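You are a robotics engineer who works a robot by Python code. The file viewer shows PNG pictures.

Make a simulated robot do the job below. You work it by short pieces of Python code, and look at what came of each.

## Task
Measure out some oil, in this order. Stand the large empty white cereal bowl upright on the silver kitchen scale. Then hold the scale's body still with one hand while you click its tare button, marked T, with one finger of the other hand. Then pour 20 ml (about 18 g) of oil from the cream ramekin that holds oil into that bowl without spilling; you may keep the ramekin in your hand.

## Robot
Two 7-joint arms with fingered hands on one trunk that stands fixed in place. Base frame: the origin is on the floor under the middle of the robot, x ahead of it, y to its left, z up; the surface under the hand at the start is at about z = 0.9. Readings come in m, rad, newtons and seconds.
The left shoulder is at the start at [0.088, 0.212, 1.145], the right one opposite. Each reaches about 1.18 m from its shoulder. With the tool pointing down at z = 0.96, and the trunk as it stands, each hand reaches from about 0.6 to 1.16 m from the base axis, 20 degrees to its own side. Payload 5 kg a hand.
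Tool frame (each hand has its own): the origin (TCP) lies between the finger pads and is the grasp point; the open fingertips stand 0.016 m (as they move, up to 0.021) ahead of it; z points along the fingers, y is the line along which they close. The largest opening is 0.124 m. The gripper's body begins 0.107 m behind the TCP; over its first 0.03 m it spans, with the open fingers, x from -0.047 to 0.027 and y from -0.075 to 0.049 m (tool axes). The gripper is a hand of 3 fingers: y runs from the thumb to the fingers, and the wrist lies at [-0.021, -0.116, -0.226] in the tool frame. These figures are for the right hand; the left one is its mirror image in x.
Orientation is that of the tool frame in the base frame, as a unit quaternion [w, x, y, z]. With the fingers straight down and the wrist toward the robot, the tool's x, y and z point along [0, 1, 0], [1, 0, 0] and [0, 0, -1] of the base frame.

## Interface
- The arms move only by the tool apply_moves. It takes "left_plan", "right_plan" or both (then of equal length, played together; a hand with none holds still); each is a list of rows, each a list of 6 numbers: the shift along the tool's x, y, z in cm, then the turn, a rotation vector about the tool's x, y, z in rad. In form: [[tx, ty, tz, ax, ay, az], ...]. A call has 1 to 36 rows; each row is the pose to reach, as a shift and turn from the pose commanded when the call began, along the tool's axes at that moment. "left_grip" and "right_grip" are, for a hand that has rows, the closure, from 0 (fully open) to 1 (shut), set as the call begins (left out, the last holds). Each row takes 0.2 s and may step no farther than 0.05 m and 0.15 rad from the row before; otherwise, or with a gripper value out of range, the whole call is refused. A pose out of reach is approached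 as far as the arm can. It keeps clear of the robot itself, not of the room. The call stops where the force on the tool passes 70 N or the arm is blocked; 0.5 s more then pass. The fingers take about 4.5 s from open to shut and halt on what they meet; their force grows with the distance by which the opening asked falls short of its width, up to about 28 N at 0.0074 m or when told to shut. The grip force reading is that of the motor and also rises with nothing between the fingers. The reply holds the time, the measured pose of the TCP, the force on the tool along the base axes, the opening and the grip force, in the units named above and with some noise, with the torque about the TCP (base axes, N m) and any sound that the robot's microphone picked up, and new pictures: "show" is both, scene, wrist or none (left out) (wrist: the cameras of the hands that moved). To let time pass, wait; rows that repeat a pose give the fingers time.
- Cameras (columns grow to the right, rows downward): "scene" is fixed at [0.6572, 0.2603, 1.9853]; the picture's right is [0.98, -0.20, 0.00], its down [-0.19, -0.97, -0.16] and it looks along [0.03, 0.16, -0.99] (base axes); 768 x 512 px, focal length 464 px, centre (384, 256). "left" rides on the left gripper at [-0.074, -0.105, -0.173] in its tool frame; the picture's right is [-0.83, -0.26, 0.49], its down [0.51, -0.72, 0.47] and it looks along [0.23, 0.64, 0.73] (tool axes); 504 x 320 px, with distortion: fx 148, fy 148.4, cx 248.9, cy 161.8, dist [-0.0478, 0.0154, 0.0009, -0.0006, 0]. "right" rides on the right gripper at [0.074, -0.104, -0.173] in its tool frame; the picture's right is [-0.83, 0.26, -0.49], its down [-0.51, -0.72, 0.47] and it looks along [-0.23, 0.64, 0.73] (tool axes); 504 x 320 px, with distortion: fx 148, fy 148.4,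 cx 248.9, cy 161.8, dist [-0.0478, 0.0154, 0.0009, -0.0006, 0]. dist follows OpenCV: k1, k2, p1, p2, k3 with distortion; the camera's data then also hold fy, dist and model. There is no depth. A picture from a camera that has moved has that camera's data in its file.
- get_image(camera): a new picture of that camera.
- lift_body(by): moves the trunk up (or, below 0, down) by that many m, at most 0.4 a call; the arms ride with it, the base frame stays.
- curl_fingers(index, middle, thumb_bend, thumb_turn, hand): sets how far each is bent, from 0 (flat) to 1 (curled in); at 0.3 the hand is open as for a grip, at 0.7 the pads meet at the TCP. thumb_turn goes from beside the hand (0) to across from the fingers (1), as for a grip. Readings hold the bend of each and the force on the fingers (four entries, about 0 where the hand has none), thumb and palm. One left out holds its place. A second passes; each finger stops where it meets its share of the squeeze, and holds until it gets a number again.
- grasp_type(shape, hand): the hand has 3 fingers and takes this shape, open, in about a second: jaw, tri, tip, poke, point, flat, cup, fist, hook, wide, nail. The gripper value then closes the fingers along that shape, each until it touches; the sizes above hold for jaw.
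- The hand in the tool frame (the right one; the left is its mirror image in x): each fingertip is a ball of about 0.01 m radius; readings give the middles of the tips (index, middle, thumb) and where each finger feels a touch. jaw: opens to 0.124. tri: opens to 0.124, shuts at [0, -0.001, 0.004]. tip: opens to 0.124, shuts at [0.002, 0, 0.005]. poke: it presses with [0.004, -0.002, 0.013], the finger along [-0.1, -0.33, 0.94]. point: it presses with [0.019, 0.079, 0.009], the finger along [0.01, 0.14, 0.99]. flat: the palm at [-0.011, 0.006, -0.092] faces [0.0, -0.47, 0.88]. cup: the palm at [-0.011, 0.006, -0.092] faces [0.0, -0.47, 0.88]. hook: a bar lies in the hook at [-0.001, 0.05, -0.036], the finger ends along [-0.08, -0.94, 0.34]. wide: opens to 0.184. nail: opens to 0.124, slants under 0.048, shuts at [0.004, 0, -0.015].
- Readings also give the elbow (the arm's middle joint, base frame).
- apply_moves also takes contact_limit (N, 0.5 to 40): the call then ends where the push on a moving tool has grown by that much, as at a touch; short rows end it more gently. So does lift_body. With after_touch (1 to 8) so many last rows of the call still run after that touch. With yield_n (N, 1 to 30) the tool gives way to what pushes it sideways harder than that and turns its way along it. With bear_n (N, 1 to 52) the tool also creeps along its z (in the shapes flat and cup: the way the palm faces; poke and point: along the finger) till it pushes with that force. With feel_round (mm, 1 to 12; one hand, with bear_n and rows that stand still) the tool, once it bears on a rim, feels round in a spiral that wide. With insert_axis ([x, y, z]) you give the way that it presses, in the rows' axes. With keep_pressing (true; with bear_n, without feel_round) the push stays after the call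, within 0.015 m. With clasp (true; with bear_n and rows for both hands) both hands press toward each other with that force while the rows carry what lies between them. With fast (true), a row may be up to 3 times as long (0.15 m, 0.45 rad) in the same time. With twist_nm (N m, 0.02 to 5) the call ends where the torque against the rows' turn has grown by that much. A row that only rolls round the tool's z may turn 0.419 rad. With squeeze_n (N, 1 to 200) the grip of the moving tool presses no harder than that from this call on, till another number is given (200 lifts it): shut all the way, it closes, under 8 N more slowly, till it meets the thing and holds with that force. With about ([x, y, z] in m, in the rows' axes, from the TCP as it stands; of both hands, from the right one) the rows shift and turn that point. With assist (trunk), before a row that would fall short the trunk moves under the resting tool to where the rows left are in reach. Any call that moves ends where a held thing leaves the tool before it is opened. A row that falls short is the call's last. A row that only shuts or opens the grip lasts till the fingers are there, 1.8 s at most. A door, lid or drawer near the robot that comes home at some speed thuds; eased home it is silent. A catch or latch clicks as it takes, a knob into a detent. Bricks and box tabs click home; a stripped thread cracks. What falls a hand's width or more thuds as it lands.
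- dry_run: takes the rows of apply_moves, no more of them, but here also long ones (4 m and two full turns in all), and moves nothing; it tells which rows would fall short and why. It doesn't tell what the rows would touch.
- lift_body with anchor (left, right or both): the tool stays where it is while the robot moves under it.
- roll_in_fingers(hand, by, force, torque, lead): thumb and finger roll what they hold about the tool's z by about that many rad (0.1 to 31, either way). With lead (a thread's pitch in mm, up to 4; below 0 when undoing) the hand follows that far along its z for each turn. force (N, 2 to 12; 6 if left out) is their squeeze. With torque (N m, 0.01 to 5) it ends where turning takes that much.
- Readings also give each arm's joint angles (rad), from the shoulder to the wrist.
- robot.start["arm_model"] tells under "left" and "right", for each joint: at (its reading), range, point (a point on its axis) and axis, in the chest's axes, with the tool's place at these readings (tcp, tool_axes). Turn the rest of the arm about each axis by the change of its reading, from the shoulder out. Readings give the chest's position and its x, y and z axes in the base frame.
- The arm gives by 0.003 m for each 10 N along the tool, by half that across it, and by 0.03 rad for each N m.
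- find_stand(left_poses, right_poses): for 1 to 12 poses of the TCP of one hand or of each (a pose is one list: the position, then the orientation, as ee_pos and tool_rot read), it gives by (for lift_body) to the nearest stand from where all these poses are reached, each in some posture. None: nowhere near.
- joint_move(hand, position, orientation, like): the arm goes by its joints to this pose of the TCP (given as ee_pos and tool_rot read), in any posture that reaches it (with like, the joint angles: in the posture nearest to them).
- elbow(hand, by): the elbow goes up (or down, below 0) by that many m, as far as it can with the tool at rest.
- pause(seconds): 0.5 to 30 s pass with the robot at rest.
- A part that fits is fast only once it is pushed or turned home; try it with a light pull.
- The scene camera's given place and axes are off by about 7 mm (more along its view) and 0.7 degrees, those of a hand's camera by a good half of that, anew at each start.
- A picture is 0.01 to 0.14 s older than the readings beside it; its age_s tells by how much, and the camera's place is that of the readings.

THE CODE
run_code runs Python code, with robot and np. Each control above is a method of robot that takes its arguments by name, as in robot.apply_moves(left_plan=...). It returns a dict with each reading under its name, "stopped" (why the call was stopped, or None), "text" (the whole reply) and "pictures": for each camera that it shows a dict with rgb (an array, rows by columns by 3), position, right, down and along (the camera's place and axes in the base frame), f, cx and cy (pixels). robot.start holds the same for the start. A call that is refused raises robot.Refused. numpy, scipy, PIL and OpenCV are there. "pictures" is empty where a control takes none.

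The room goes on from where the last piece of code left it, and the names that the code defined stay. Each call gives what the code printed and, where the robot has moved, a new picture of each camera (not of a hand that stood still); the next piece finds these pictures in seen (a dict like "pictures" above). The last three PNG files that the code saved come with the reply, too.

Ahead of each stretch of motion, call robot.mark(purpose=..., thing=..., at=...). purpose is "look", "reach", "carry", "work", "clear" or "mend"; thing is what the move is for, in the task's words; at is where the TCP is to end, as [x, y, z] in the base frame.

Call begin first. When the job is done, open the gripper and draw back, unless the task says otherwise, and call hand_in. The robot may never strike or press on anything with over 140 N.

Request:
begin()

```text
The code runs in /workdir/runs/start0.
t: 0.0
left_ee_pos: [0.4099, 0.6066, 1.203]
left_tool_rot: [0.0, 0.707, 0.707, 0.001]
left_force: [0.0, -0.1, 0.1]
left_ft_torque: [0.0, 0.03, 0.0]
left_gripper_width: 0.1236
left_grasp_force: 0.0
left_shape: jaw
left_bend: [0.3, 0.3, 0.3, 0.97]
left_finger forces: [0.1, 0.0, 0.0, 0.1, 0.0, 0.1]
left_fingertips: [[-0.0092, 0.07, 0.0044], [0.0161, 0.0708, 0.0046], [-0.0007, -0.0719, 0.0021]]
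left_joint angles: [0.3, 1.297, 1.3, 2.039, 1.581, -1.96, 0.22]
left_elbow: [0.0689, 0.6822, 1.0491]
right_ee_pos: [0.8487, 0.0222, 1.2149]
right_tool_rot: [-0.001, 0.707, 0.707, 0.0]
right_force: [-0.3, -0.3, 0.3]
right_ft_torque: [0.02, -0.03, -0.01]
right_gripper_width: 0.1236
right_grasp_force: 0.0
right_shape: jaw
right_bend: [0.3, 0.3, 0.3, 0.97]
right_finger forces: [0.1, 0.0, 0.0, 0.0, 0.0, 0.0]
right_fingertips: [[0.009, 0.0708, 0.0038], [-0.0166, 0.0718, 0.0062], [-0.0001, -0.0721, 0.0023]]
right_joint angles: [2.023, 0.119, -0.646, 1.436, 0.581, -2.011, 0.689]
right_elbow: [0.5689, -0.2452, 1.1131]
trunk travel left (down, up): [-0.337, 0.226]
chest position: [0.0721, -0.0007, 1.1554]
chest axes: [[0.8367, 0.0003, -0.5476], [-0.0004, 1.0, 0.0], [0.5476, 0.0002, 0.8367]]
at 0 s; pictures: scene, right, left
```

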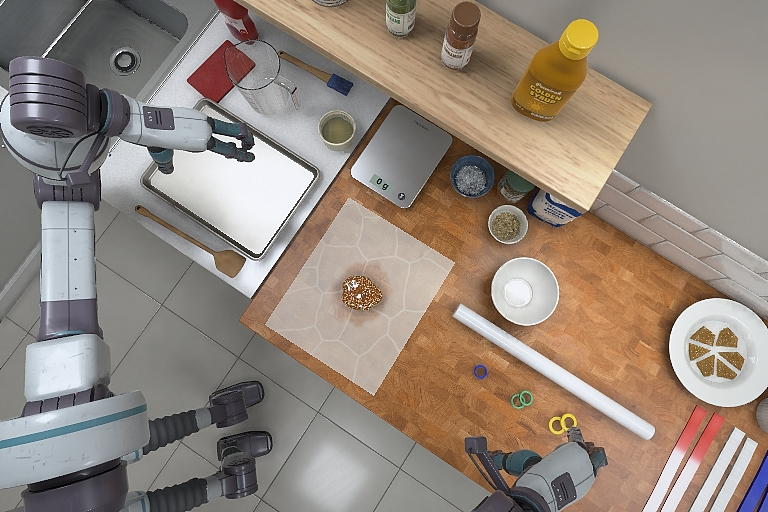

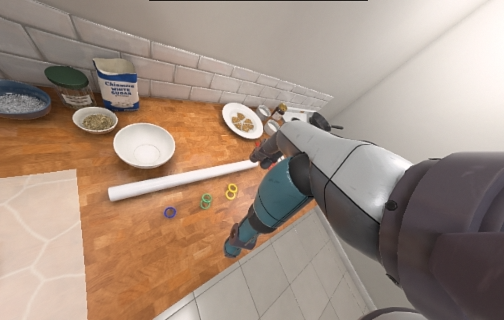

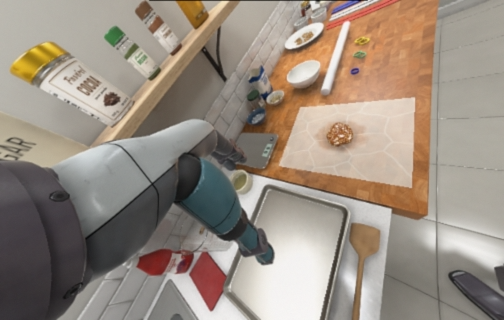

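```python
import numpy as np, cv2
from PIL import Image
print(robot.start.keys())
P=robot.start['pictures']
for k,v in P.items():
    print(k,{a:(b if a!='rgb' else b.shape) for a,b in v.items()})
print(robot.start['arm_model'])
def crop(p,box,s,name):
    im=Image.fromarray(p['rgb'] if isinstance(p,dict) else p).crop(box)
    im=im.resize((int(im.width*s),int(im.height*s)),Image.LANCZOS); im.save(name)
crop(P['scene'],(280,70,480,230),6,'a.png')
crop(P['scene'],(420,130,620,360),5,'b.png')
crop(P['scene'],(0,0,768,512),2,'c.png')
```

```text
dict_keys(['stopped', 'text', 't', 'left_ee_pos', 'left_tool_rot', 'left_force', 'left_ft_torque', 'left_gripper_width', 'left_grasp_force', 'left_shape', 'left_bend', 'left_finger forces', 'left_fingertips', 'left_joint angles', 'left_elbow', 'right_ee_pos', 'right_tool_rot', 'right_force', 'right_ft_torque', 'right_gripper_width', 'right_grasp_force', 'right_shape', 'right_bend', 'right_finger forces', 'right_fingertips', 'right_joint angles', 'right_elbow', 'trunk travel left (down, up)', 'chest position', 'chest axes', 'pictures', 'arm_model'])
scene {'position': array([0.6572, 0.2603, 1.9853]), 'right': array([ 0.9807, -0.1956,  0.    ]), 'down': array([-0.193 , -0.9677, -0.1621]), 'along': array([ 0.0317,  0.1589, -0.9868]), 'f': 463.9, 'cx': 384.0, 'cy': 256.0, 'age_s': 0.032, 'rgb': (512, 768, 3)}
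right {'position': array([0.7452, 0.0953, 1.3871]), 'right': array([ 0.2636, -0.8302,  0.4913]), 'down': array([-0.7218, -0.5076, -0.4704]), 'along': array([ 0.6399, -0.2307, -0.733 ]), 'f': 148.0, 'cx': 248.9, 'cy': 161.8, 'fy': 148.4, 'dist': array([-0.0478,  0.0154,  0.0009, -0.0006,  0.    ]), 'model': 'radial', 'age_s': 0.03, 'rgb': (320, 504, 3)}
left {'position': array([0.3041, 0.5335, 1.3771]), 'right': array([-0.2619, -0.8307, -0.4912]), 'down': array([-0.7216,  0.5065, -0.4719]), 'along': array([ 0.6408,  0.2308, -0.7321]), 'f': 148.0, 'cx': 248.9, 'cy': 161.8, 'fy': 148.4, 'dist': array([-0.0478,  0.0154,  0.0009, -0.0006,  0.    ]), 'model': 'radial', 'age_s': 0.037, 'rgb': (320, 504, 3)}
{'left': {'at': [0.29967, 1.29643, 1.29957, 2.03907, 1.58109, -1.9607, 0.21991], 'range': [[-1.15192, 2.96706], [-0.40143, 2.56563], [-2.56563, 2.56563], [0.03491, 2.51327], [-2.86234, 2.86234], [-2.00713, 2.00713], [-3.00197, 3.00197]], 'point': [[0.02, 0.1279, 0.0], [0.02, 0.2117, 0.0], [0.0315, 0.3499, -0.0371], [0.0576, 0.6816, -0.0892], [0.0525, 0.6882, 0.0564], [0.0369, 0.6277, 0.3501], [0.0887, 0.6277, 0.3315]], 'axis': [[0.0, -1.0, 0.0], [0.9554, 0.0, 0.2952], [-0.08, -0.9626, 0.2588], [0.9966, -0.0726, 0.038], [0.052, 0.2016, -0.9781], [-0.0736, -0.976, -0.205], [-0.9409, -0.0001, 0.3387]], 'slides': [False, False, False, False, False, False, False], 'tcp': [0.2573, 0.6064, 0.2248], 'tool_axes': [[-0.0002, 1.0, -0.0001], [0.8367, 0.0003, 0.5476], [0.5476, 0.0, -0.8367]]}, 'right': {'at': [2.02371, 0.11956, -0.64525, 1.43658, 0.58189, -2.0101, 0.68975], 'range': [[-1.15192, 2.96706], [-0.40143, 2.56563], [-2.56563, 2.56563], [0.03491, 2.51327], [-2.86234, 2.86234], [-2.00713, 2.00713], [-3.00197, 3.00197]], 'point': [[0.02, -0.128, 0.0], [0.02, -0.2117, 0.0], [0.1481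, -0.2288, 0.0623], [0.4369, -0.2473, 0.2347], [0.447, -0.1731, 0.3598], [0.398, -0.0002, 0.6004], [0.4497, -0.0002, 0.5817]], 'axis': [[0.0, -1.0, 0.0], [0.4375, 0.0, -0.8992], [0.8928, -0.1192, 0.4344], [-0.3488, -0.7933, 0.4991], [-0.1631, 0.5758, 0.8012], [0.2158, -0.7716, 0.5984], [0.9407, 0.0, -0.3392]], 'slides': [False, False, False, False, False, False, False], 'tcp': [0.6183, 0.0212, 0.475], 'tool_axes': [[0.0001, 1.0, 0.0003], [0.8371, -0.0002, 0.5471], [0.5471, 0.0002, -0.8371]]}}
at 0 s; pictures: a.png, b.png, c.png
```

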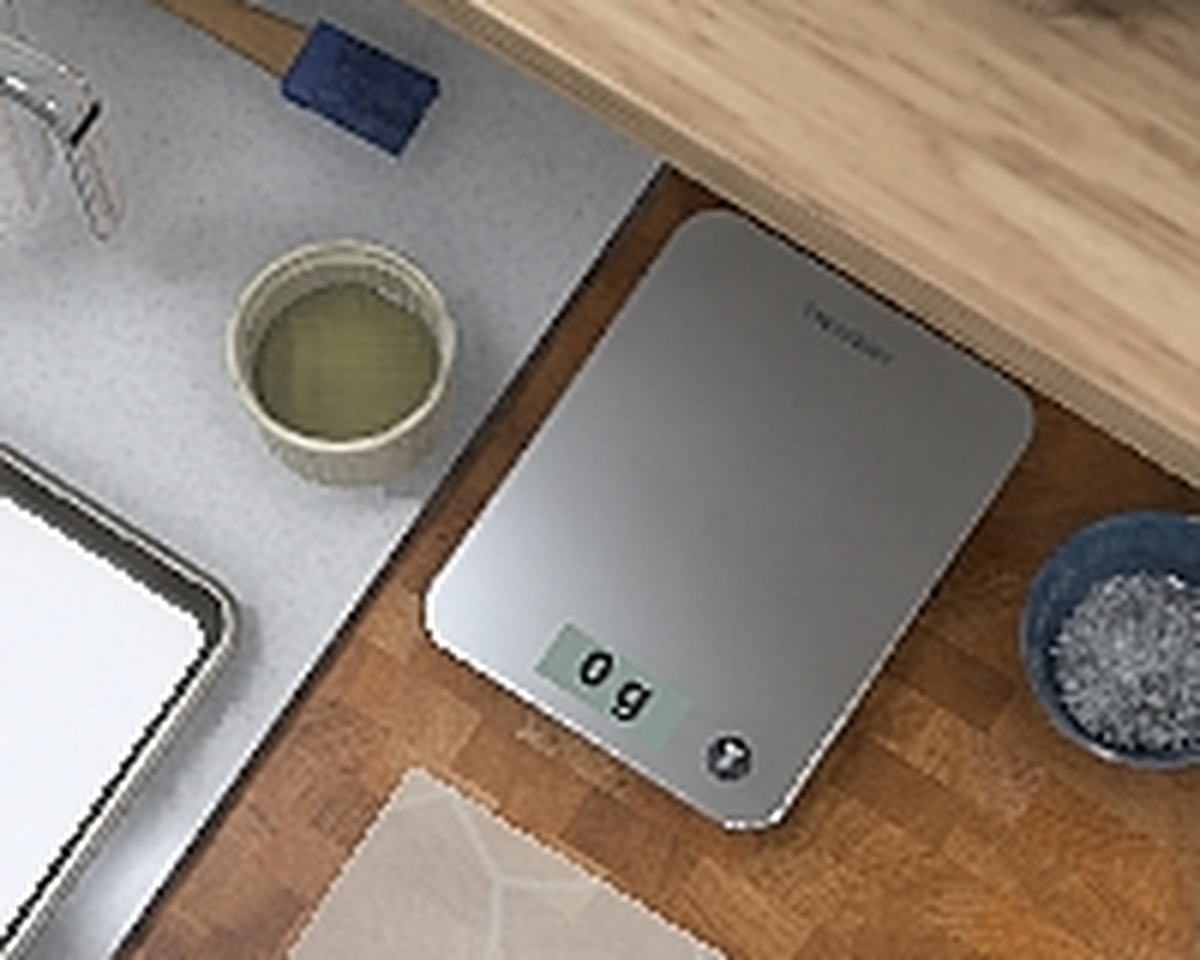

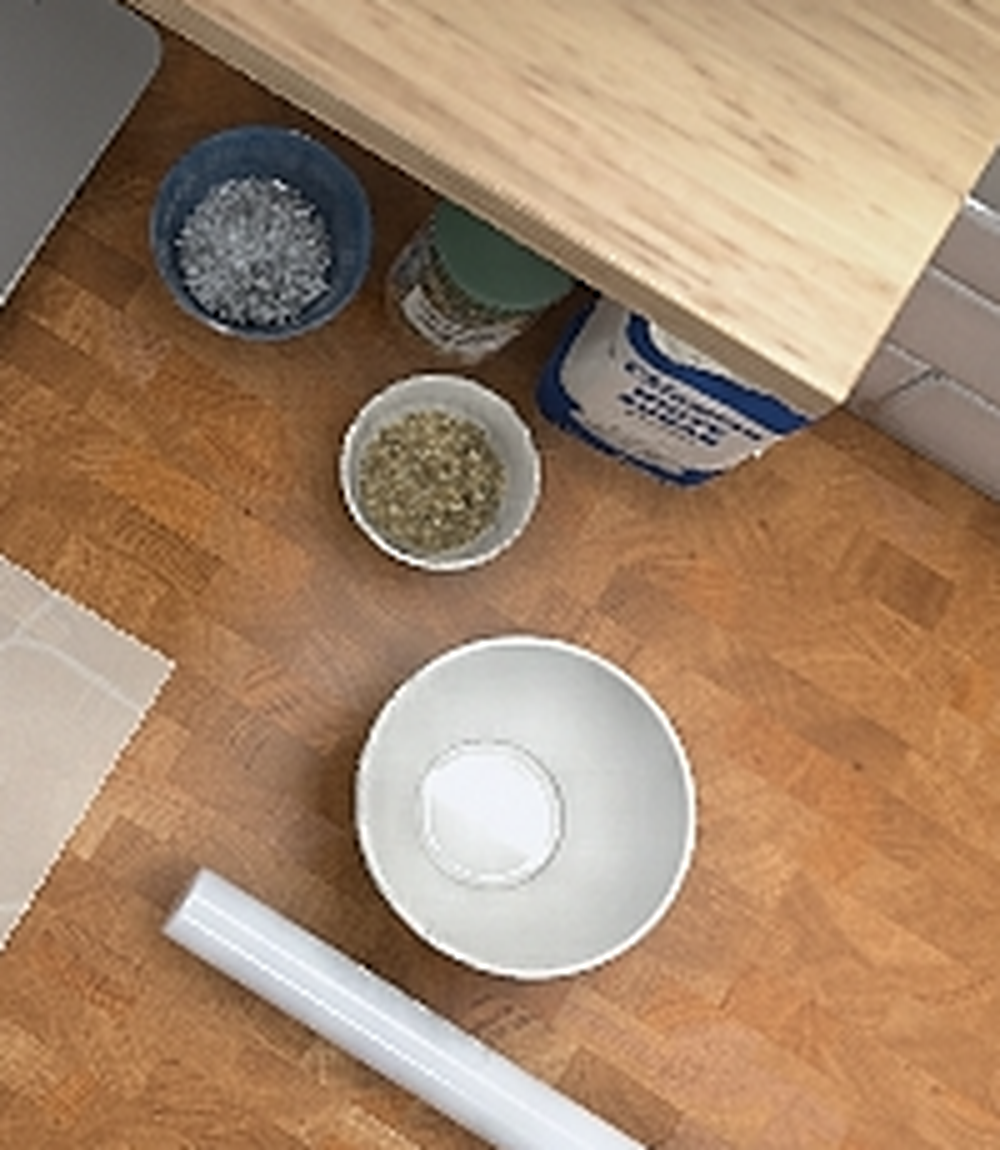

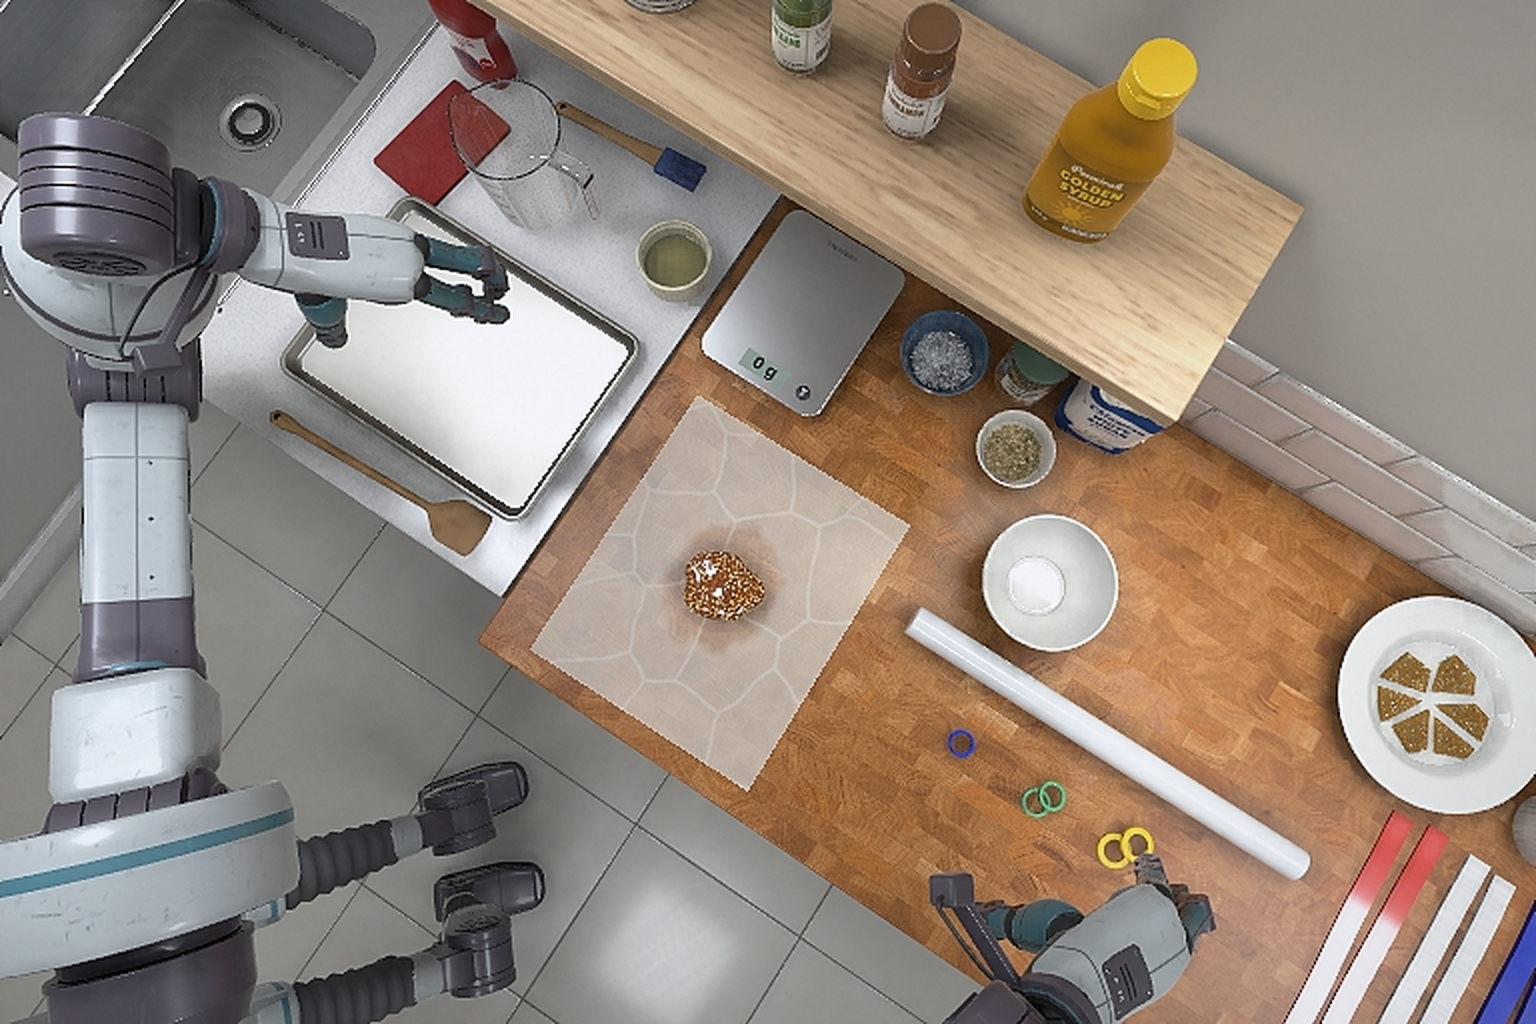

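```python
crop(P['right'],(0,20,280,260),5,'a.png')
crop(P['left'],(170,0,450,240),5,'b.png')
crop(P['left'],(0,0,504,320),3,'c.png')
from scipy.spatial.transform import Rotation as Rot
def camR(p): return np.array([p['right'],p['down'],p['along']]).T
def camK(p): return np.array([[p['f'],0,p['cx']],[0,p.get('fy',p['f']),p['cy']],[0,0,1.]])
def ray(p,uv):
    d=np.array(p.get('dist',np.zeros(5)),float)
    x=cv2.undistortPointsIter(np.array([[uv]],float),camK(p),d,None,None,(3,100,1e-9))[0,0]
    v=camR(p)@np.array([x[0],x[1],1]); return np.array(p['position']),v/np.linalg.norm(v)
def onz(p,uv,z):
    o,v=ray(p,uv); return o+v*(z-o[2])/v[2]
def proj(p,X):
    X=np.atleast_2d(X); c=(X-p['position'])@camR(p)
    d=np.array(p.get('dist',np.zeros(5)),float)
    return cv2.projectPoints(c.reshape(-1,1,3),np.zeros(3),np.zeros(3),camK(p),d)[0][:,0]
def tri(*obs):
    A=np.zeros((3,3));b=np.zeros(3);rs=[]
    for p,uv in obs:
        o,v=ray(p,uv);M=np.eye(3)-np.outer(v,v);A+=M;b+=M@o;rs.append((o,M))
    X=np.linalg.solve(A,b);return X,[round(float(np.linalg.norm(M@(X-o))),4) for o,M in rs]
np.set_printoptions(precision=4,suppress=True,linewidth=150)
S=P['scene']
for n,uv,z in [('bowl',(525,291),.96),('T',(401.5,196.3),.92),('ram',(337,127.5),.95),('scale',(402,156),.92),('corner',(239,320),.9),('edge',(490,495),.9),('wall',(590,210),.9),('wall2',(715,298),.9)]:
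    print(n,onz(S,uv,z))
```

```text
bowl [0.9807 0.2874 0.96  ]
T [0.7604 0.5648 0.92  ]
ram [0.6416 0.7514 0.95  ]
scale [0.7818 0.6631 0.92  ]
corner [0.333  0.3534 0.9   ]
edge [ 0.8157 -0.1294  0.9   ]
wall [1.2009 0.4481 0.9   ]
wall2 [1.4309 0.1863 0.9   ]
at 0 s; pictures: a.png, b.png, c.png
```

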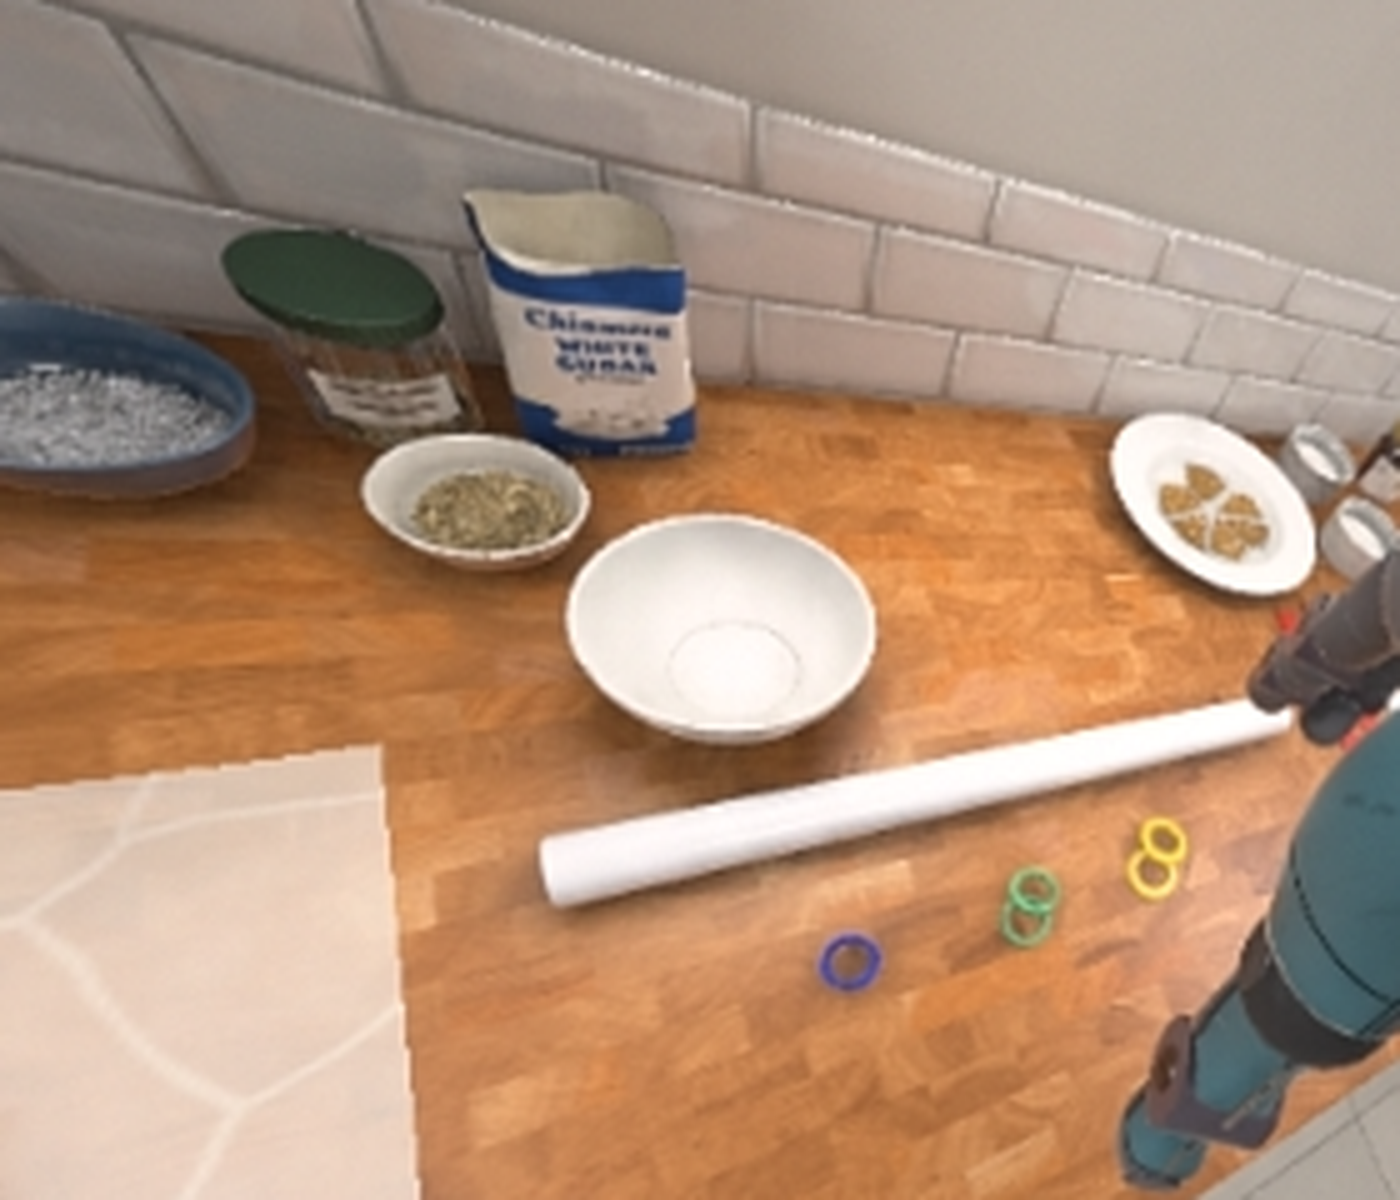

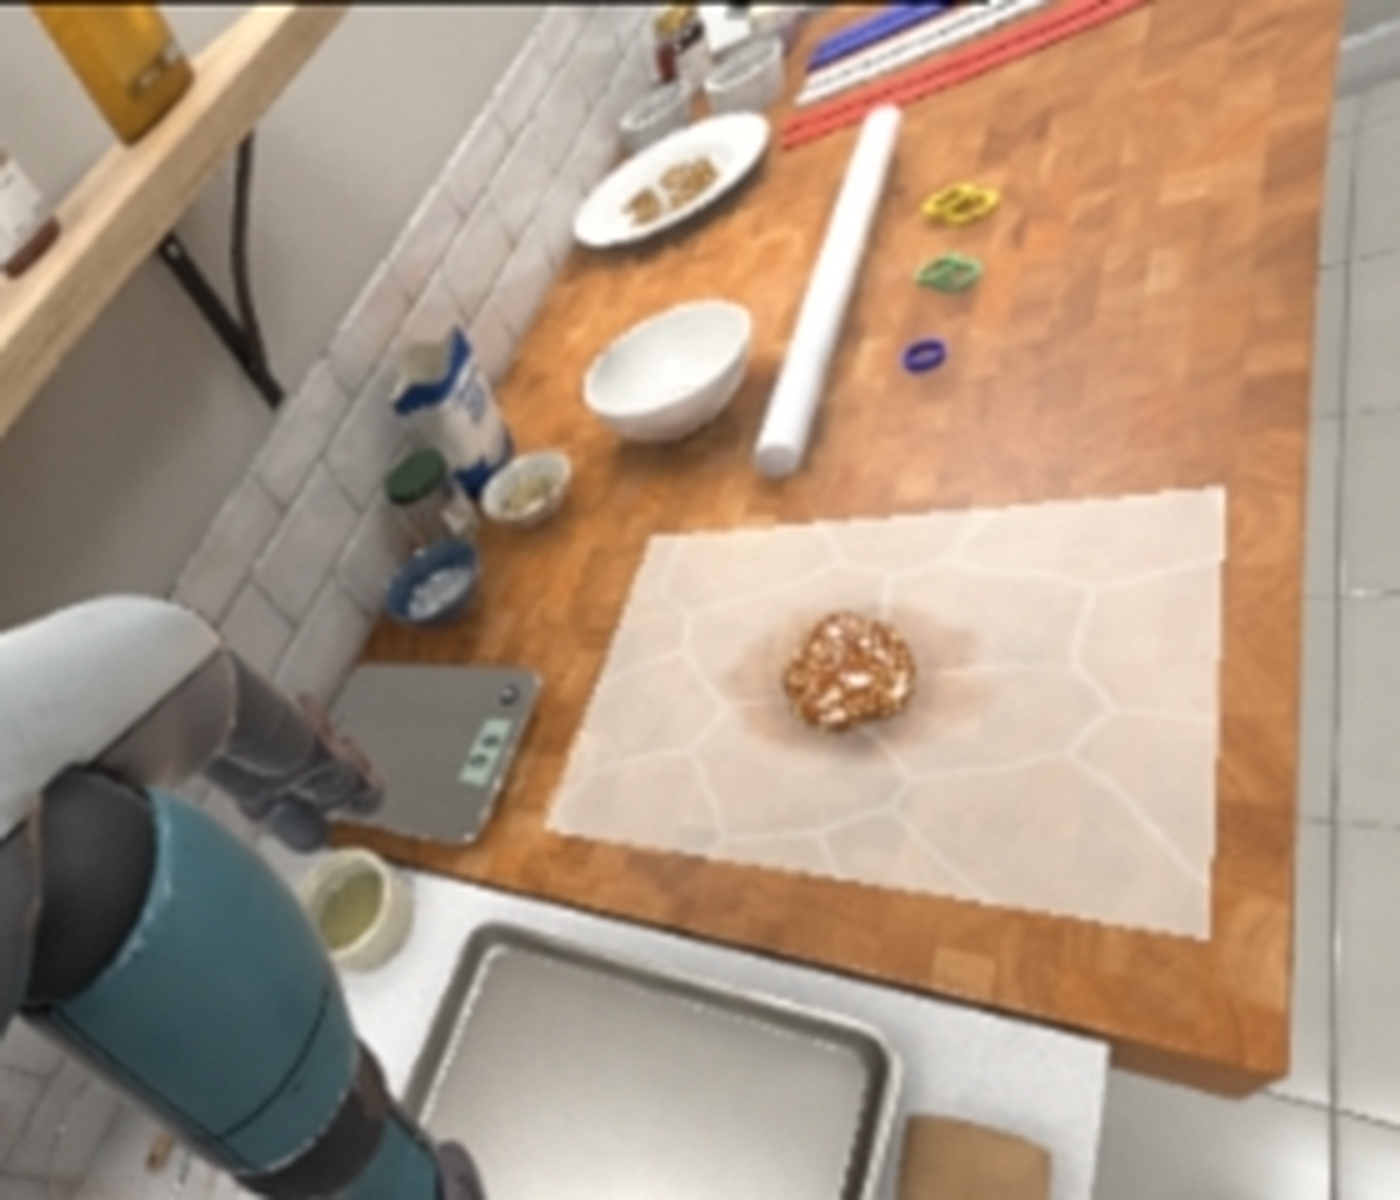

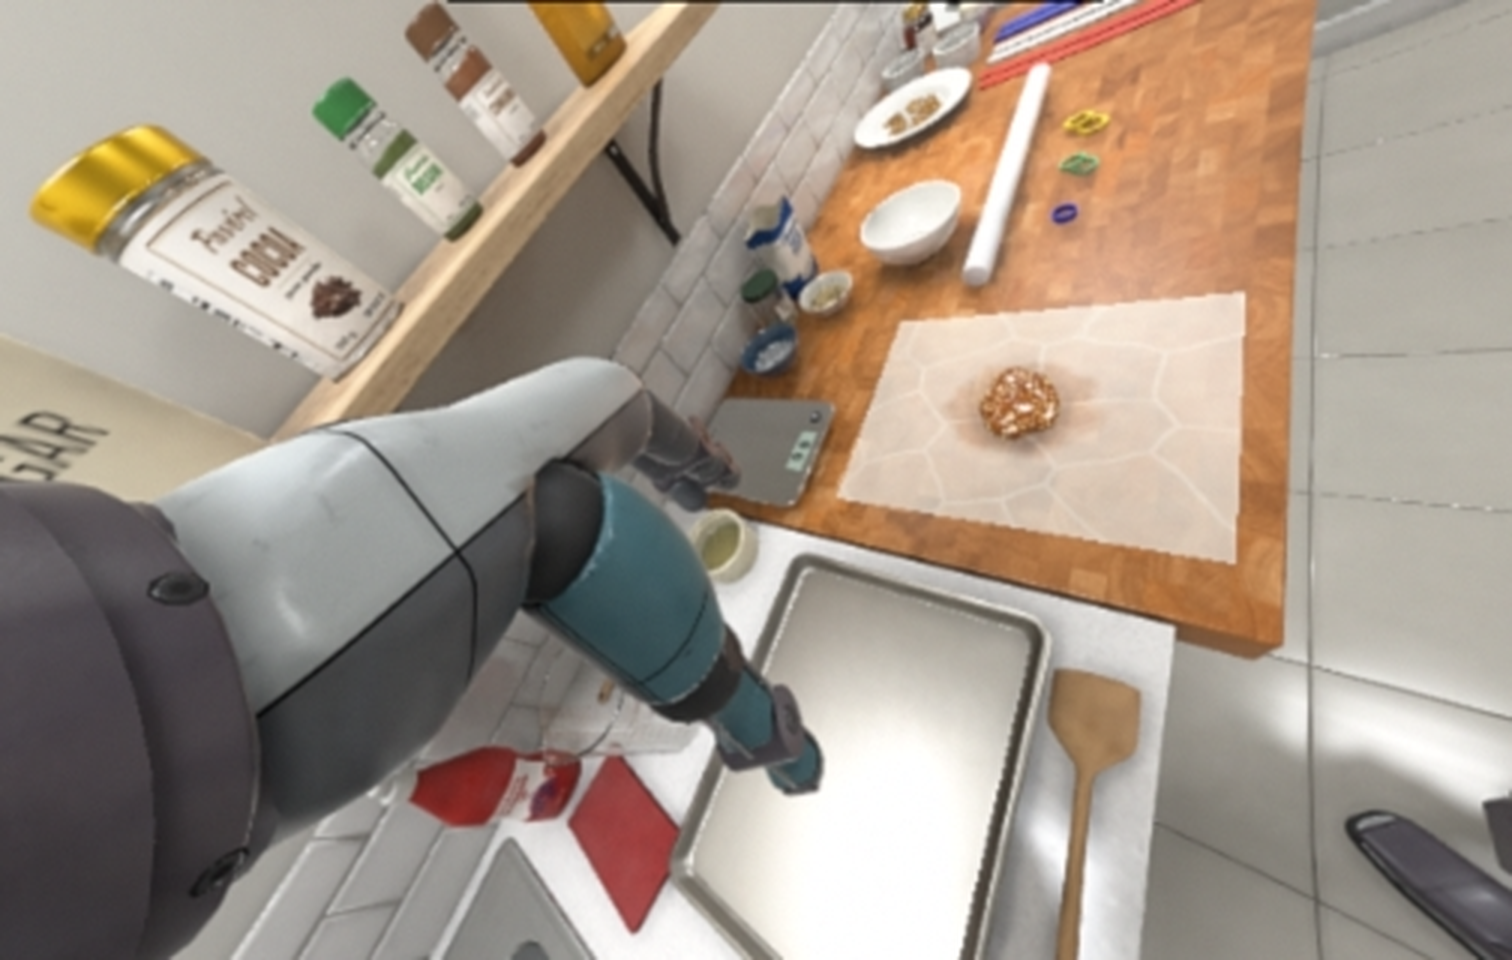

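```python
L0,R0=P['left'],P['right']
s2=lambda x,y:(x/2,y/2); l5=lambda x,y:(170+x/5,y/5); r5=lambda x,y:(x/5,20+y/5); s6=lambda x,y:(280+x/6,70+y/6); s5=lambda x,y:(420+x/5,130+y/5); l3=lambda x,y:(x/3,y/3)
pts={
'A':[(S,s6(415,767)),(L0,l5(546,828))],
'B':[(S,s5(176,663)),(L0,l5(650,536)),(R0,r5(380,745))],
'C':[(S,s2(750,791)),(L0,l5(1225,488))],
'D':[(S,s2(530,650)),(L0,l5(1209,939))],
'blue':[(S,s2(961,743)),(L0,l5(925,355)),(R0,r5(850,962))],
'corner':[(S,s2(478,640)),(L0,l5(1289,1073))],
'wcorner':[(S,s2(500,596)),(L0,l5(1110,1043))],
'T':[(S,s6(729,758)),(L0,l5(510,693))],
'disp':[(S,s6(614,686)),(L0,l5(486,752))],
'bowlbottom':[(S,s5(491,814)),(R0,r5(735,670))],
'bowlrim':[(S,s5(526,806)),(R0,r5(721,620)),(L0,l5(668,359))],
'ramrim':[(S,s6(341,345)),(L0,l5(348,902))],
'syrup':[(S,s2(1070,225)),(L0,l3(605,68))],
'cinn':[(S,s2(905,135)),(L0,l3(530,152))],
'basil':[(S,s2(797,72)),(L0,l3(465,225))],
'cinn_top':[(S,s2(934,28)),(L0,l3(425,18))],
}
for k,o in pts.items(): print(k,*tri(*o))
U=np.array([1,1,0])/2**.5; W=np.array([1,-1,0])/2**.5; Z=np.array([0,0,1.])
def cw(X): X=np.array(X); return np.stack([X@U,X@W,X@Z],-1)
def wc(u,w,z): return u*U+w*W+z*Z
for z in (1.25,1.3,1.32,1.35):
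    print(z,[cw(onz(S,uv,z)) for uv in [s5(843,400),s2(1303,210),s6(470,0),s2(500,0)]])
print('wall',cw(onz(S,s5(860,418),.9)),cw(onz(S,s2(1420,592),.9)))
```

```text
A [0.6345 0.5843 0.8927] [0.0094, 0.0094]
B [0.852  0.3756 0.8911] [0.0124, 0.0082, 0.0047]
C [0.6009 0.1182 0.8991] [0.0115, 0.0115]
D [0.3835 0.3244 0.904 ] [0.0095, 0.0095]
blue [0.8498 0.1182 0.8995] [0.0136, 0.0091, 0.0049]
corner [0.3266 0.3472 0.9089] [0.0103, 0.0103]
wcorner [0.3601 0.3916 0.9086] [0.0098, 0.0098]
T [0.7579 0.5561 0.915 ] [0.01, 0.01]
disp [0.7199 0.5972 0.9084] [0.009, 0.009]
bowlbottom [0.9984 0.2895 0.8482] [0.0002, 0.0002]
bowlrim [0.9732 0.2762 0.9583] [0.0133, 0.0035, 0.011]
ramrim [0.6407 0.7489 0.9304] [0.0107, 0.0107]
syrup [0.946  0.5385 1.3268] [0.0007, 0.0007]
cinn [0.8391 0.6355 1.328 ] [0.0015, 0.0015]
basil [0.7678 0.705  1.3285] [0.0027, 0.0027]
cinn_top [0.8464 0.6394 1.4312] [0.0059, 0.0059]
1.25 [array([0.998 , 0.4493, 1.25  ]), array([1.2172, 0.4471, 1.25  ]), array([ 0.9943, -0.003 ,  1.25  ]), array([ 0.9989, -0.2376,  1.25  ])]
1.3 [array([0.9742, 0.4378, 1.3   ]), array([1.1785, 0.4357, 1.3   ]), array([0.9708, 0.0163, 1.3   ]), array([ 0.9751, -0.2024,  1.3   ])]
1.32 [array([0.9647, 0.4332, 1.32  ]), array([1.1631, 0.4312, 1.32  ]), array([0.9614, 0.024 , 1.32  ]), array([ 0.9656, -0.1883,  1.32  ])]
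1.35 [array([0.9505, 0.4263, 1.35  ]), array([1.1399, 0.4244, 1.35  ]), array([0.9473, 0.0356, 1.35  ]), array([ 0.9513, -0.1671,  1.35  ])]
wall [1.161  0.5407 0.9   ] [1.1413 0.8682 0.9   ]
at 0 s; pictures: none, as the robot has not moved
```

```python
def q2R(q): return Rot.from_quat([q[1],q[2],q[3],q[0]]).as_matrix()
def R2q(R): q=Rot.from_matrix(R).as_quat(); return [q[3],q[0],q[1],q[2]]
def pose(r,h): return np.array(r[h+'_ee_pos']),q2R(r[h+'_tool_rot'])
def tips(r,h):
    p,R=pose(r,h); return p+np.array(r[h+'_fingertips'])@R.T
def view(p,box,s,name,marks=(),lines=()):
    im=Image.fromarray(p['rgb']).crop(box); im=np.array(im.resize((int(im.width*s),int(im.height*s)),Image.BICUBIC))
    for X in marks:
        u=(proj(p,X)[0]-box[:2])*s; cv2.drawMarker(im,(int(u[0]),int(u[1])),(255,0,0),cv2.MARKER_CROSS,14,1)
    for Ln in lines:
        u=(proj(p,np.array(Ln))-box[:2])*s; cv2.polylines(im,[np.round(u*16).astype(np.int32)],False,(0,255,0),1,cv2.LINE_AA,4)
    if name: Image.fromarray(im).save(name)
    return im
r0=robot.start
view(S,(130,100,280,200),8,'a.png',tips(r0,'left'))
view(S,(450,410,630,512),7,'b.png',list(tips(r0,'right'))+[R0['position']])
a=view(L0,(200,120,300,280),6,None,tips(r0,'left')); b=view(R0,(200,120,300,280),6,None,tips(r0,'right'))
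Image.fromarray(np.hstack([a,b])).save('c.png')
```

```text
at 0 s; pictures: a.png, b.png, c.png
```

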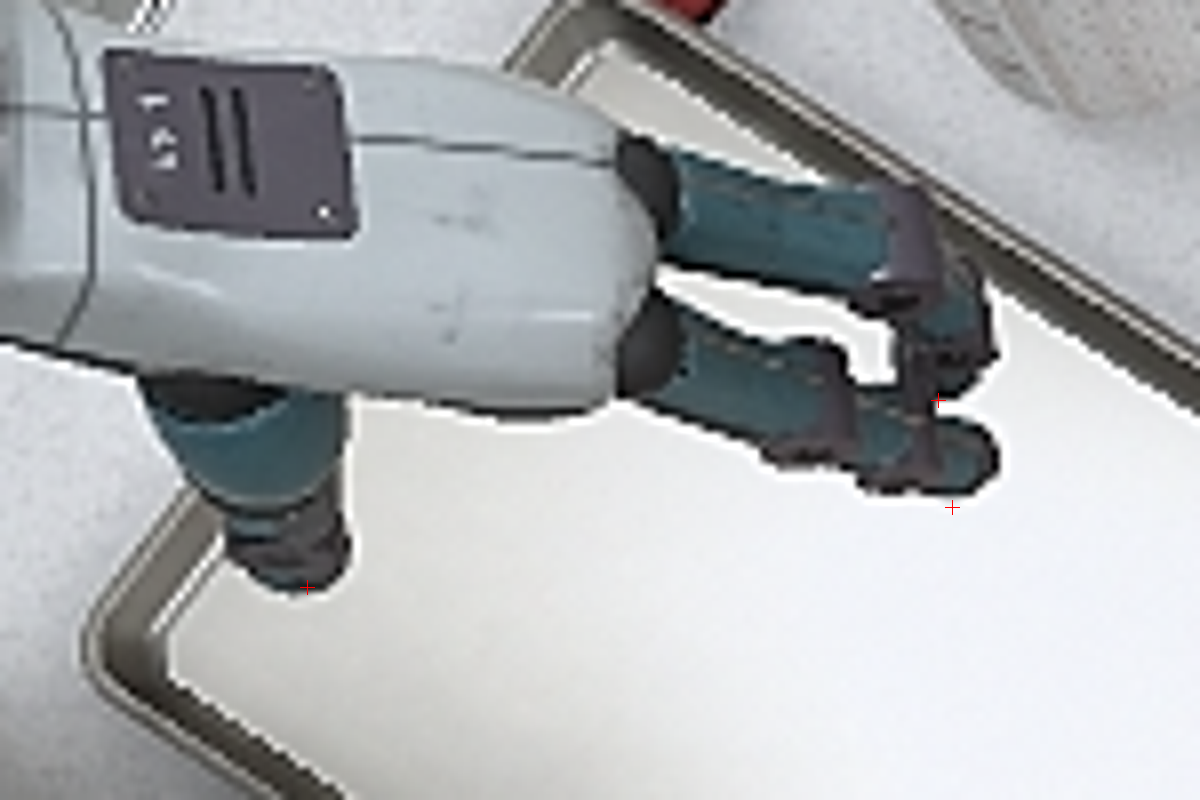

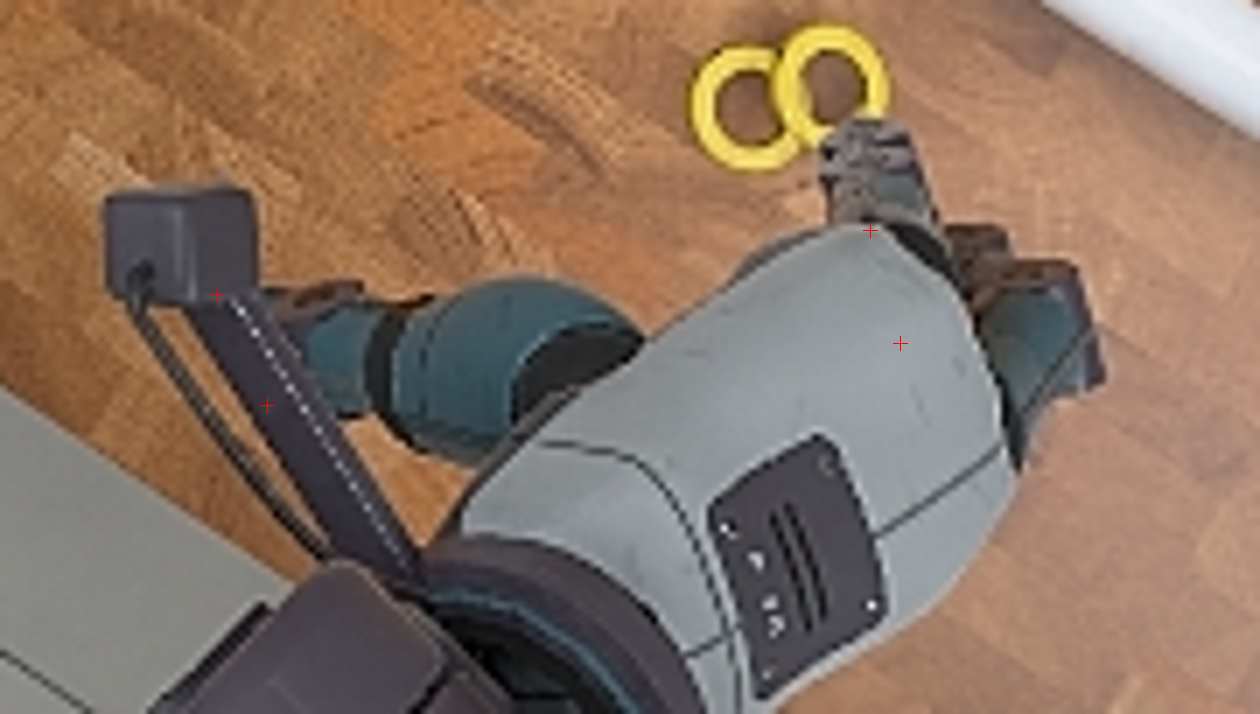

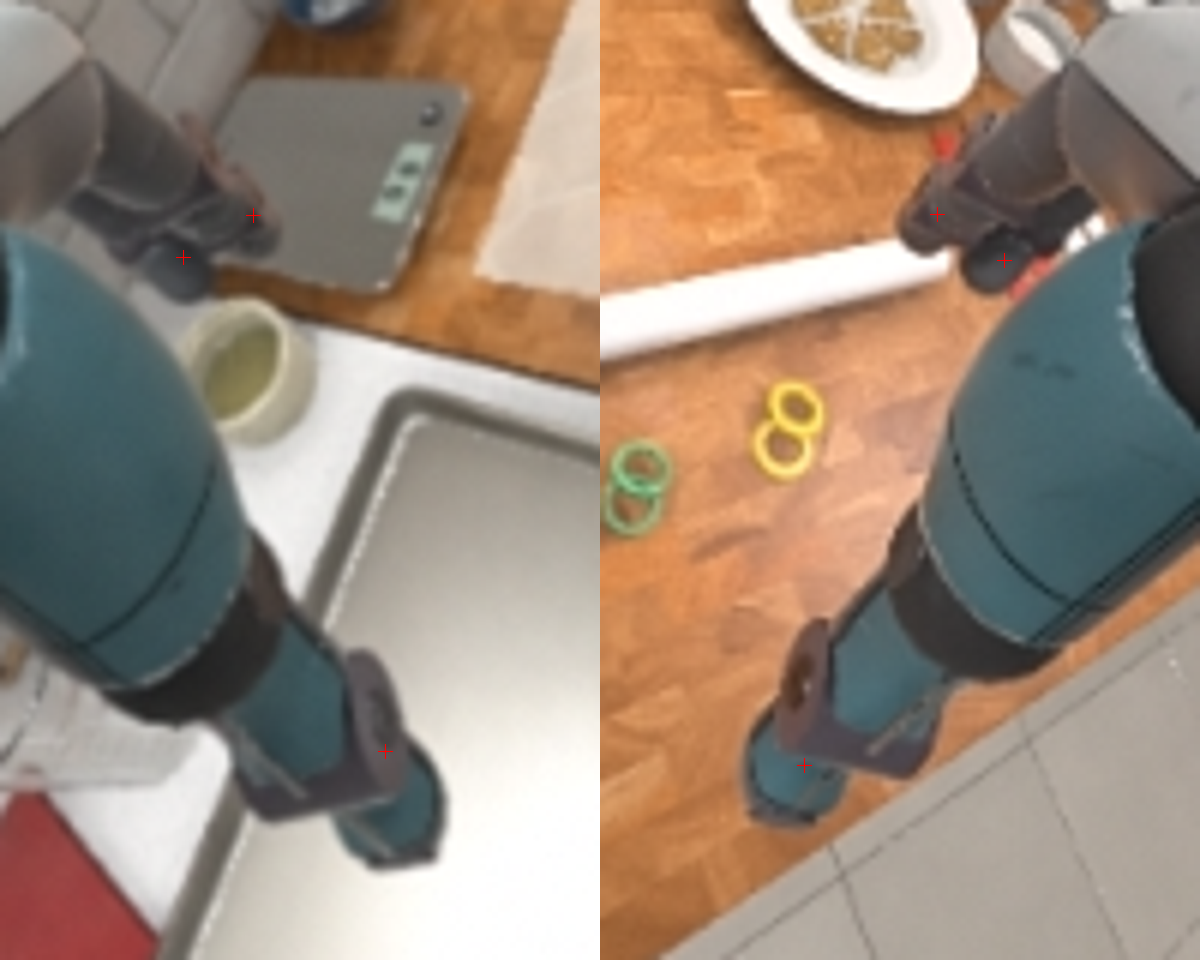

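```python
from scipy.optimize import least_squares
S['cam']='scene';L0['cam']='left';R0['cam']='right'
CORR={k:np.zeros(6) for k in('scene','left','right')}
def cor(p,C=None):
    c=(C or CORR)[p['cam']]; R=camR(p); R=Rot.from_matrix(R).as_matrix(); q=dict(p)
    q['position']=np.array(p['position'])+R@c[:3]; R2=R@Rot.from_rotvec(c[3:]).as_matrix()
    q['right'],q['down'],q['along']=R2.T; return q
TIP=np.array([[0.009,0.071,0.004],[-0.016,0.072,0.005],[0,-0.072,0.002]])
def ntips(r,h):
    p,R=pose(r,h); return p+(TIP*([-1,1,1] if h=='left' else 1))@R.T
tl,tr=ntips(r0,'left'),ntips(r0,'right')
known=[(S,(130+958/8,100+458/8),tl[0],.7),(S,(130+942/8,100+355/8),tl[1],1.2),(S,(130+305/8,100+548/8),tl[2],1),
(S,(450+212/7,410+250/7),R0['position'],3),
(L0,(200+180/6,120+268/6),tl[1],1),(L0,(200+388/6,120+795/6),tl[2],2),(R0,(200+397/6,120+258/6),tr[1],1),(R0,(200+197/6,120+760/6),tr[2],2)]
BP={k:pts[k] for k in ['A','B','C','D','blue','corner','wcorner','T','disp']}
BP['g1']=[(S,s2(1052,797)),(R0,r5(1035,891))]
BP['g2']=[(S,s2(1036,802)),(R0,r5(1027,920))]
BP['y1']=[(S,(450+830/7,410+88/7)),(R0,(200+196/6,120+407/6))]
BP['y2']=[(S,(450+750/7,410+108/7)),(R0,(200+183/6,120+448/6))]
BP['cr1']=[(S,s6(497,882)),(L0,l5(693,750))]
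BP['cinn_top']=pts['cinn_top']
HT={'A':0,'B':0,'C':0,'D':0,'corner':0,'blue':.003,'g2':.002,'y2':.003,'cr1':0}
def BA(verbose=True,zprior=(.9,.005)):
    global CORR,XP,ZT
    ks=list(BP); x0=np.concatenate([CORR['scene'],CORR['left'],CORR['right'],[.9]]+[tri(*[(cor(p),u) for p,u in BP[k]])[0] for k in ks])
    def f(x):
        C={'scene':x[:6],'left':x[6:12],'right':x[12:18]}; X=x[19:].reshape(-1,3)
        r=[x[:6]/[.005,.005,.008,.009,.009,.009],x[6:12]/[.003,.003,.004,.005,.005,.005],x[12:18]/[.003,.003,.004,.005,.005,.005],[(x[18]-zprior[0])/zprior[1]]]
        cache={}
        def g(p):
            if id(p) not in cache: cache[id(p)]=cor(p,C)
            return cache[id(p)]
        for p,u,Xk,s in known: r.append((proj(g(p),Xk)[0]-u)/s)
        for k,Xk in zip(ks,X):
            for p,u in BP[k]: r.append((proj(g(p),Xk)[0]-u)/(.5 if k!='cinn_top' else 2))
            if k in HT: r.append([(Xk[2]-x[18]-HT[k])/.001])
        return np.concatenate(r)
    s=least_squares(f,x0,loss='soft_l1',x_scale=.01); x=s.x
    CORR={'scene':x[:6],'left':x[6:12],'right':x[12:18]}; XP=dict(zip(ks,x[19:].reshape(-1,3))); ZT=x[18]
    if verbose:
        print(CORR,ZT,s.cost)
        for k in ks: print(k,XP[k],cw(XP[k]),[np.round(proj(cor(p),XP[k])[0]-u,1) for p,u in BP[k]])
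        print([np.round(proj(cor(p),X)[0]-u,1) for p,u,X,s_ in known])
BA()
Sc=cor(S)
for k in ['bowlrim','ramrim','syrup','cinn','basil']: 
    X,e=tri(*[(cor(p),u) for p,u in pts[k]]); print(k,X,cw(X),e)
```

```text
{'scene': array([ 0.0013, -0.0015, -0.0003, -0.0164, -0.0033,  0.0069]), 'left': array([-0.0006, -0.0024,  0.006 ,  0.0024, -0.0021, -0.0004]), 'right': array([ 0.0017, -0.0006, -0.004 ,  0.0013, -0.0007,  0.001 ])} 0.8980735845044625 52.698787822378975
A [0.6327 0.5757 0.898 ] [0.8545 0.0403 0.898 ] [array([-0., -0.]), array([ 0. , -0.1])]
B [0.8484 0.37   0.8979] [0.8616 0.3383 0.8979] [array([ 0.1, -0. ]), array([ 0.3, -0.2]), array([-0.1, -0.1])]
C [0.6014 0.1102 0.8977] [0.5032 0.3473 0.8977] [array([-0.2, -0. ]), array([-0.1, -0.5])]
D [0.3838 0.3173 0.8981] [0.4958 0.047  0.8981] [array([ 0.2, -0.3]), array([0.2, 0. ])]
blue [0.8483 0.1141 0.9011] [0.6805 0.5191 0.9011] [array([ 0.1, -0. ]), array([0.1, 0.1]), array([-0.,  0.])]
corner [0.3256 0.3392 0.8983] [ 0.4701 -0.0096  0.8983] [array([-0. ,  0.5]), array([-0.3,  0.2])]
wcorner [0.3604 0.385  0.9028] [ 0.5271 -0.0174  0.9028] [array([-0.,  0.]), array([-0., -0.])]
T [0.7555 0.5482 0.9178] [0.9218 0.1466 0.9178] [array([-0. ,  0.1]), array([-0.1,  0. ])]
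disp [0.7173 0.5883 0.9123] [0.9232 0.0912 0.9123] [array([ 0. , -0.1]), array([ 0.2, -0. ])]
g1 [0.9326 0.0374 0.9097] [0.6859 0.633  0.9097] [array([-0., -0.]), array([ 0.1, -0. ])]
g2 [0.9162 0.0334 0.9001] [0.6714 0.6242 0.9001] [array([0.1, 0.1]), array([-0.2, -0. ])]
y1 [ 1.0129 -0.0319  0.9086] [0.6936 0.7388 0.9086] [array([-0. , -0.1]), array([0.2, 0.1])]
y2 [ 0.9886 -0.0351  0.901 ] [0.6742 0.7238 0.901 ] [array([-0.1,  0. ]), array([ 0.1, -0.2])]
cr1 [0.6559 0.5204 0.8984] [0.8317 0.0958 0.8984] [array([0.2, 0.8]), array([-19.2,   3.8])]
cinn_top [0.8454 0.6358 1.4268] [1.0473 0.1482 1.4268] [array([0.2, 0.5]), array([-0.9,  0.3])]
[array([-0.4, -0.2]), array([ 0.1, -0.4]), array([ 0.1, -0.8]), array([ 1.9, -1.9]), array([ 0.9, -0.4]), array([ 0.3, -1.3]), array([0.2, 0.4]), array([ 0.4, -0.4])]
bowlrim [0.9698 0.272  0.9626] [0.8781 0.4935 0.9626] [0.0039, 0.0037, 0.0028]
ramrim [0.6379 0.7366 0.938 ] [ 0.9719 -0.0698  0.938 ] [0.0026, 0.0026]
syrup [0.9442 0.5334 1.324 ] [1.0448 0.2905 1.324 ] [0.007, 0.007]
cinn [0.837  0.6297 1.3251] [1.0371 0.1466 1.3251] [0.007, 0.007]
basil [0.7656 0.6982 1.3257] [1.0351 0.0476 1.3257] [0.0074, 0.0074]
at 0 s; pictures: none, as the robot has not moved
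```

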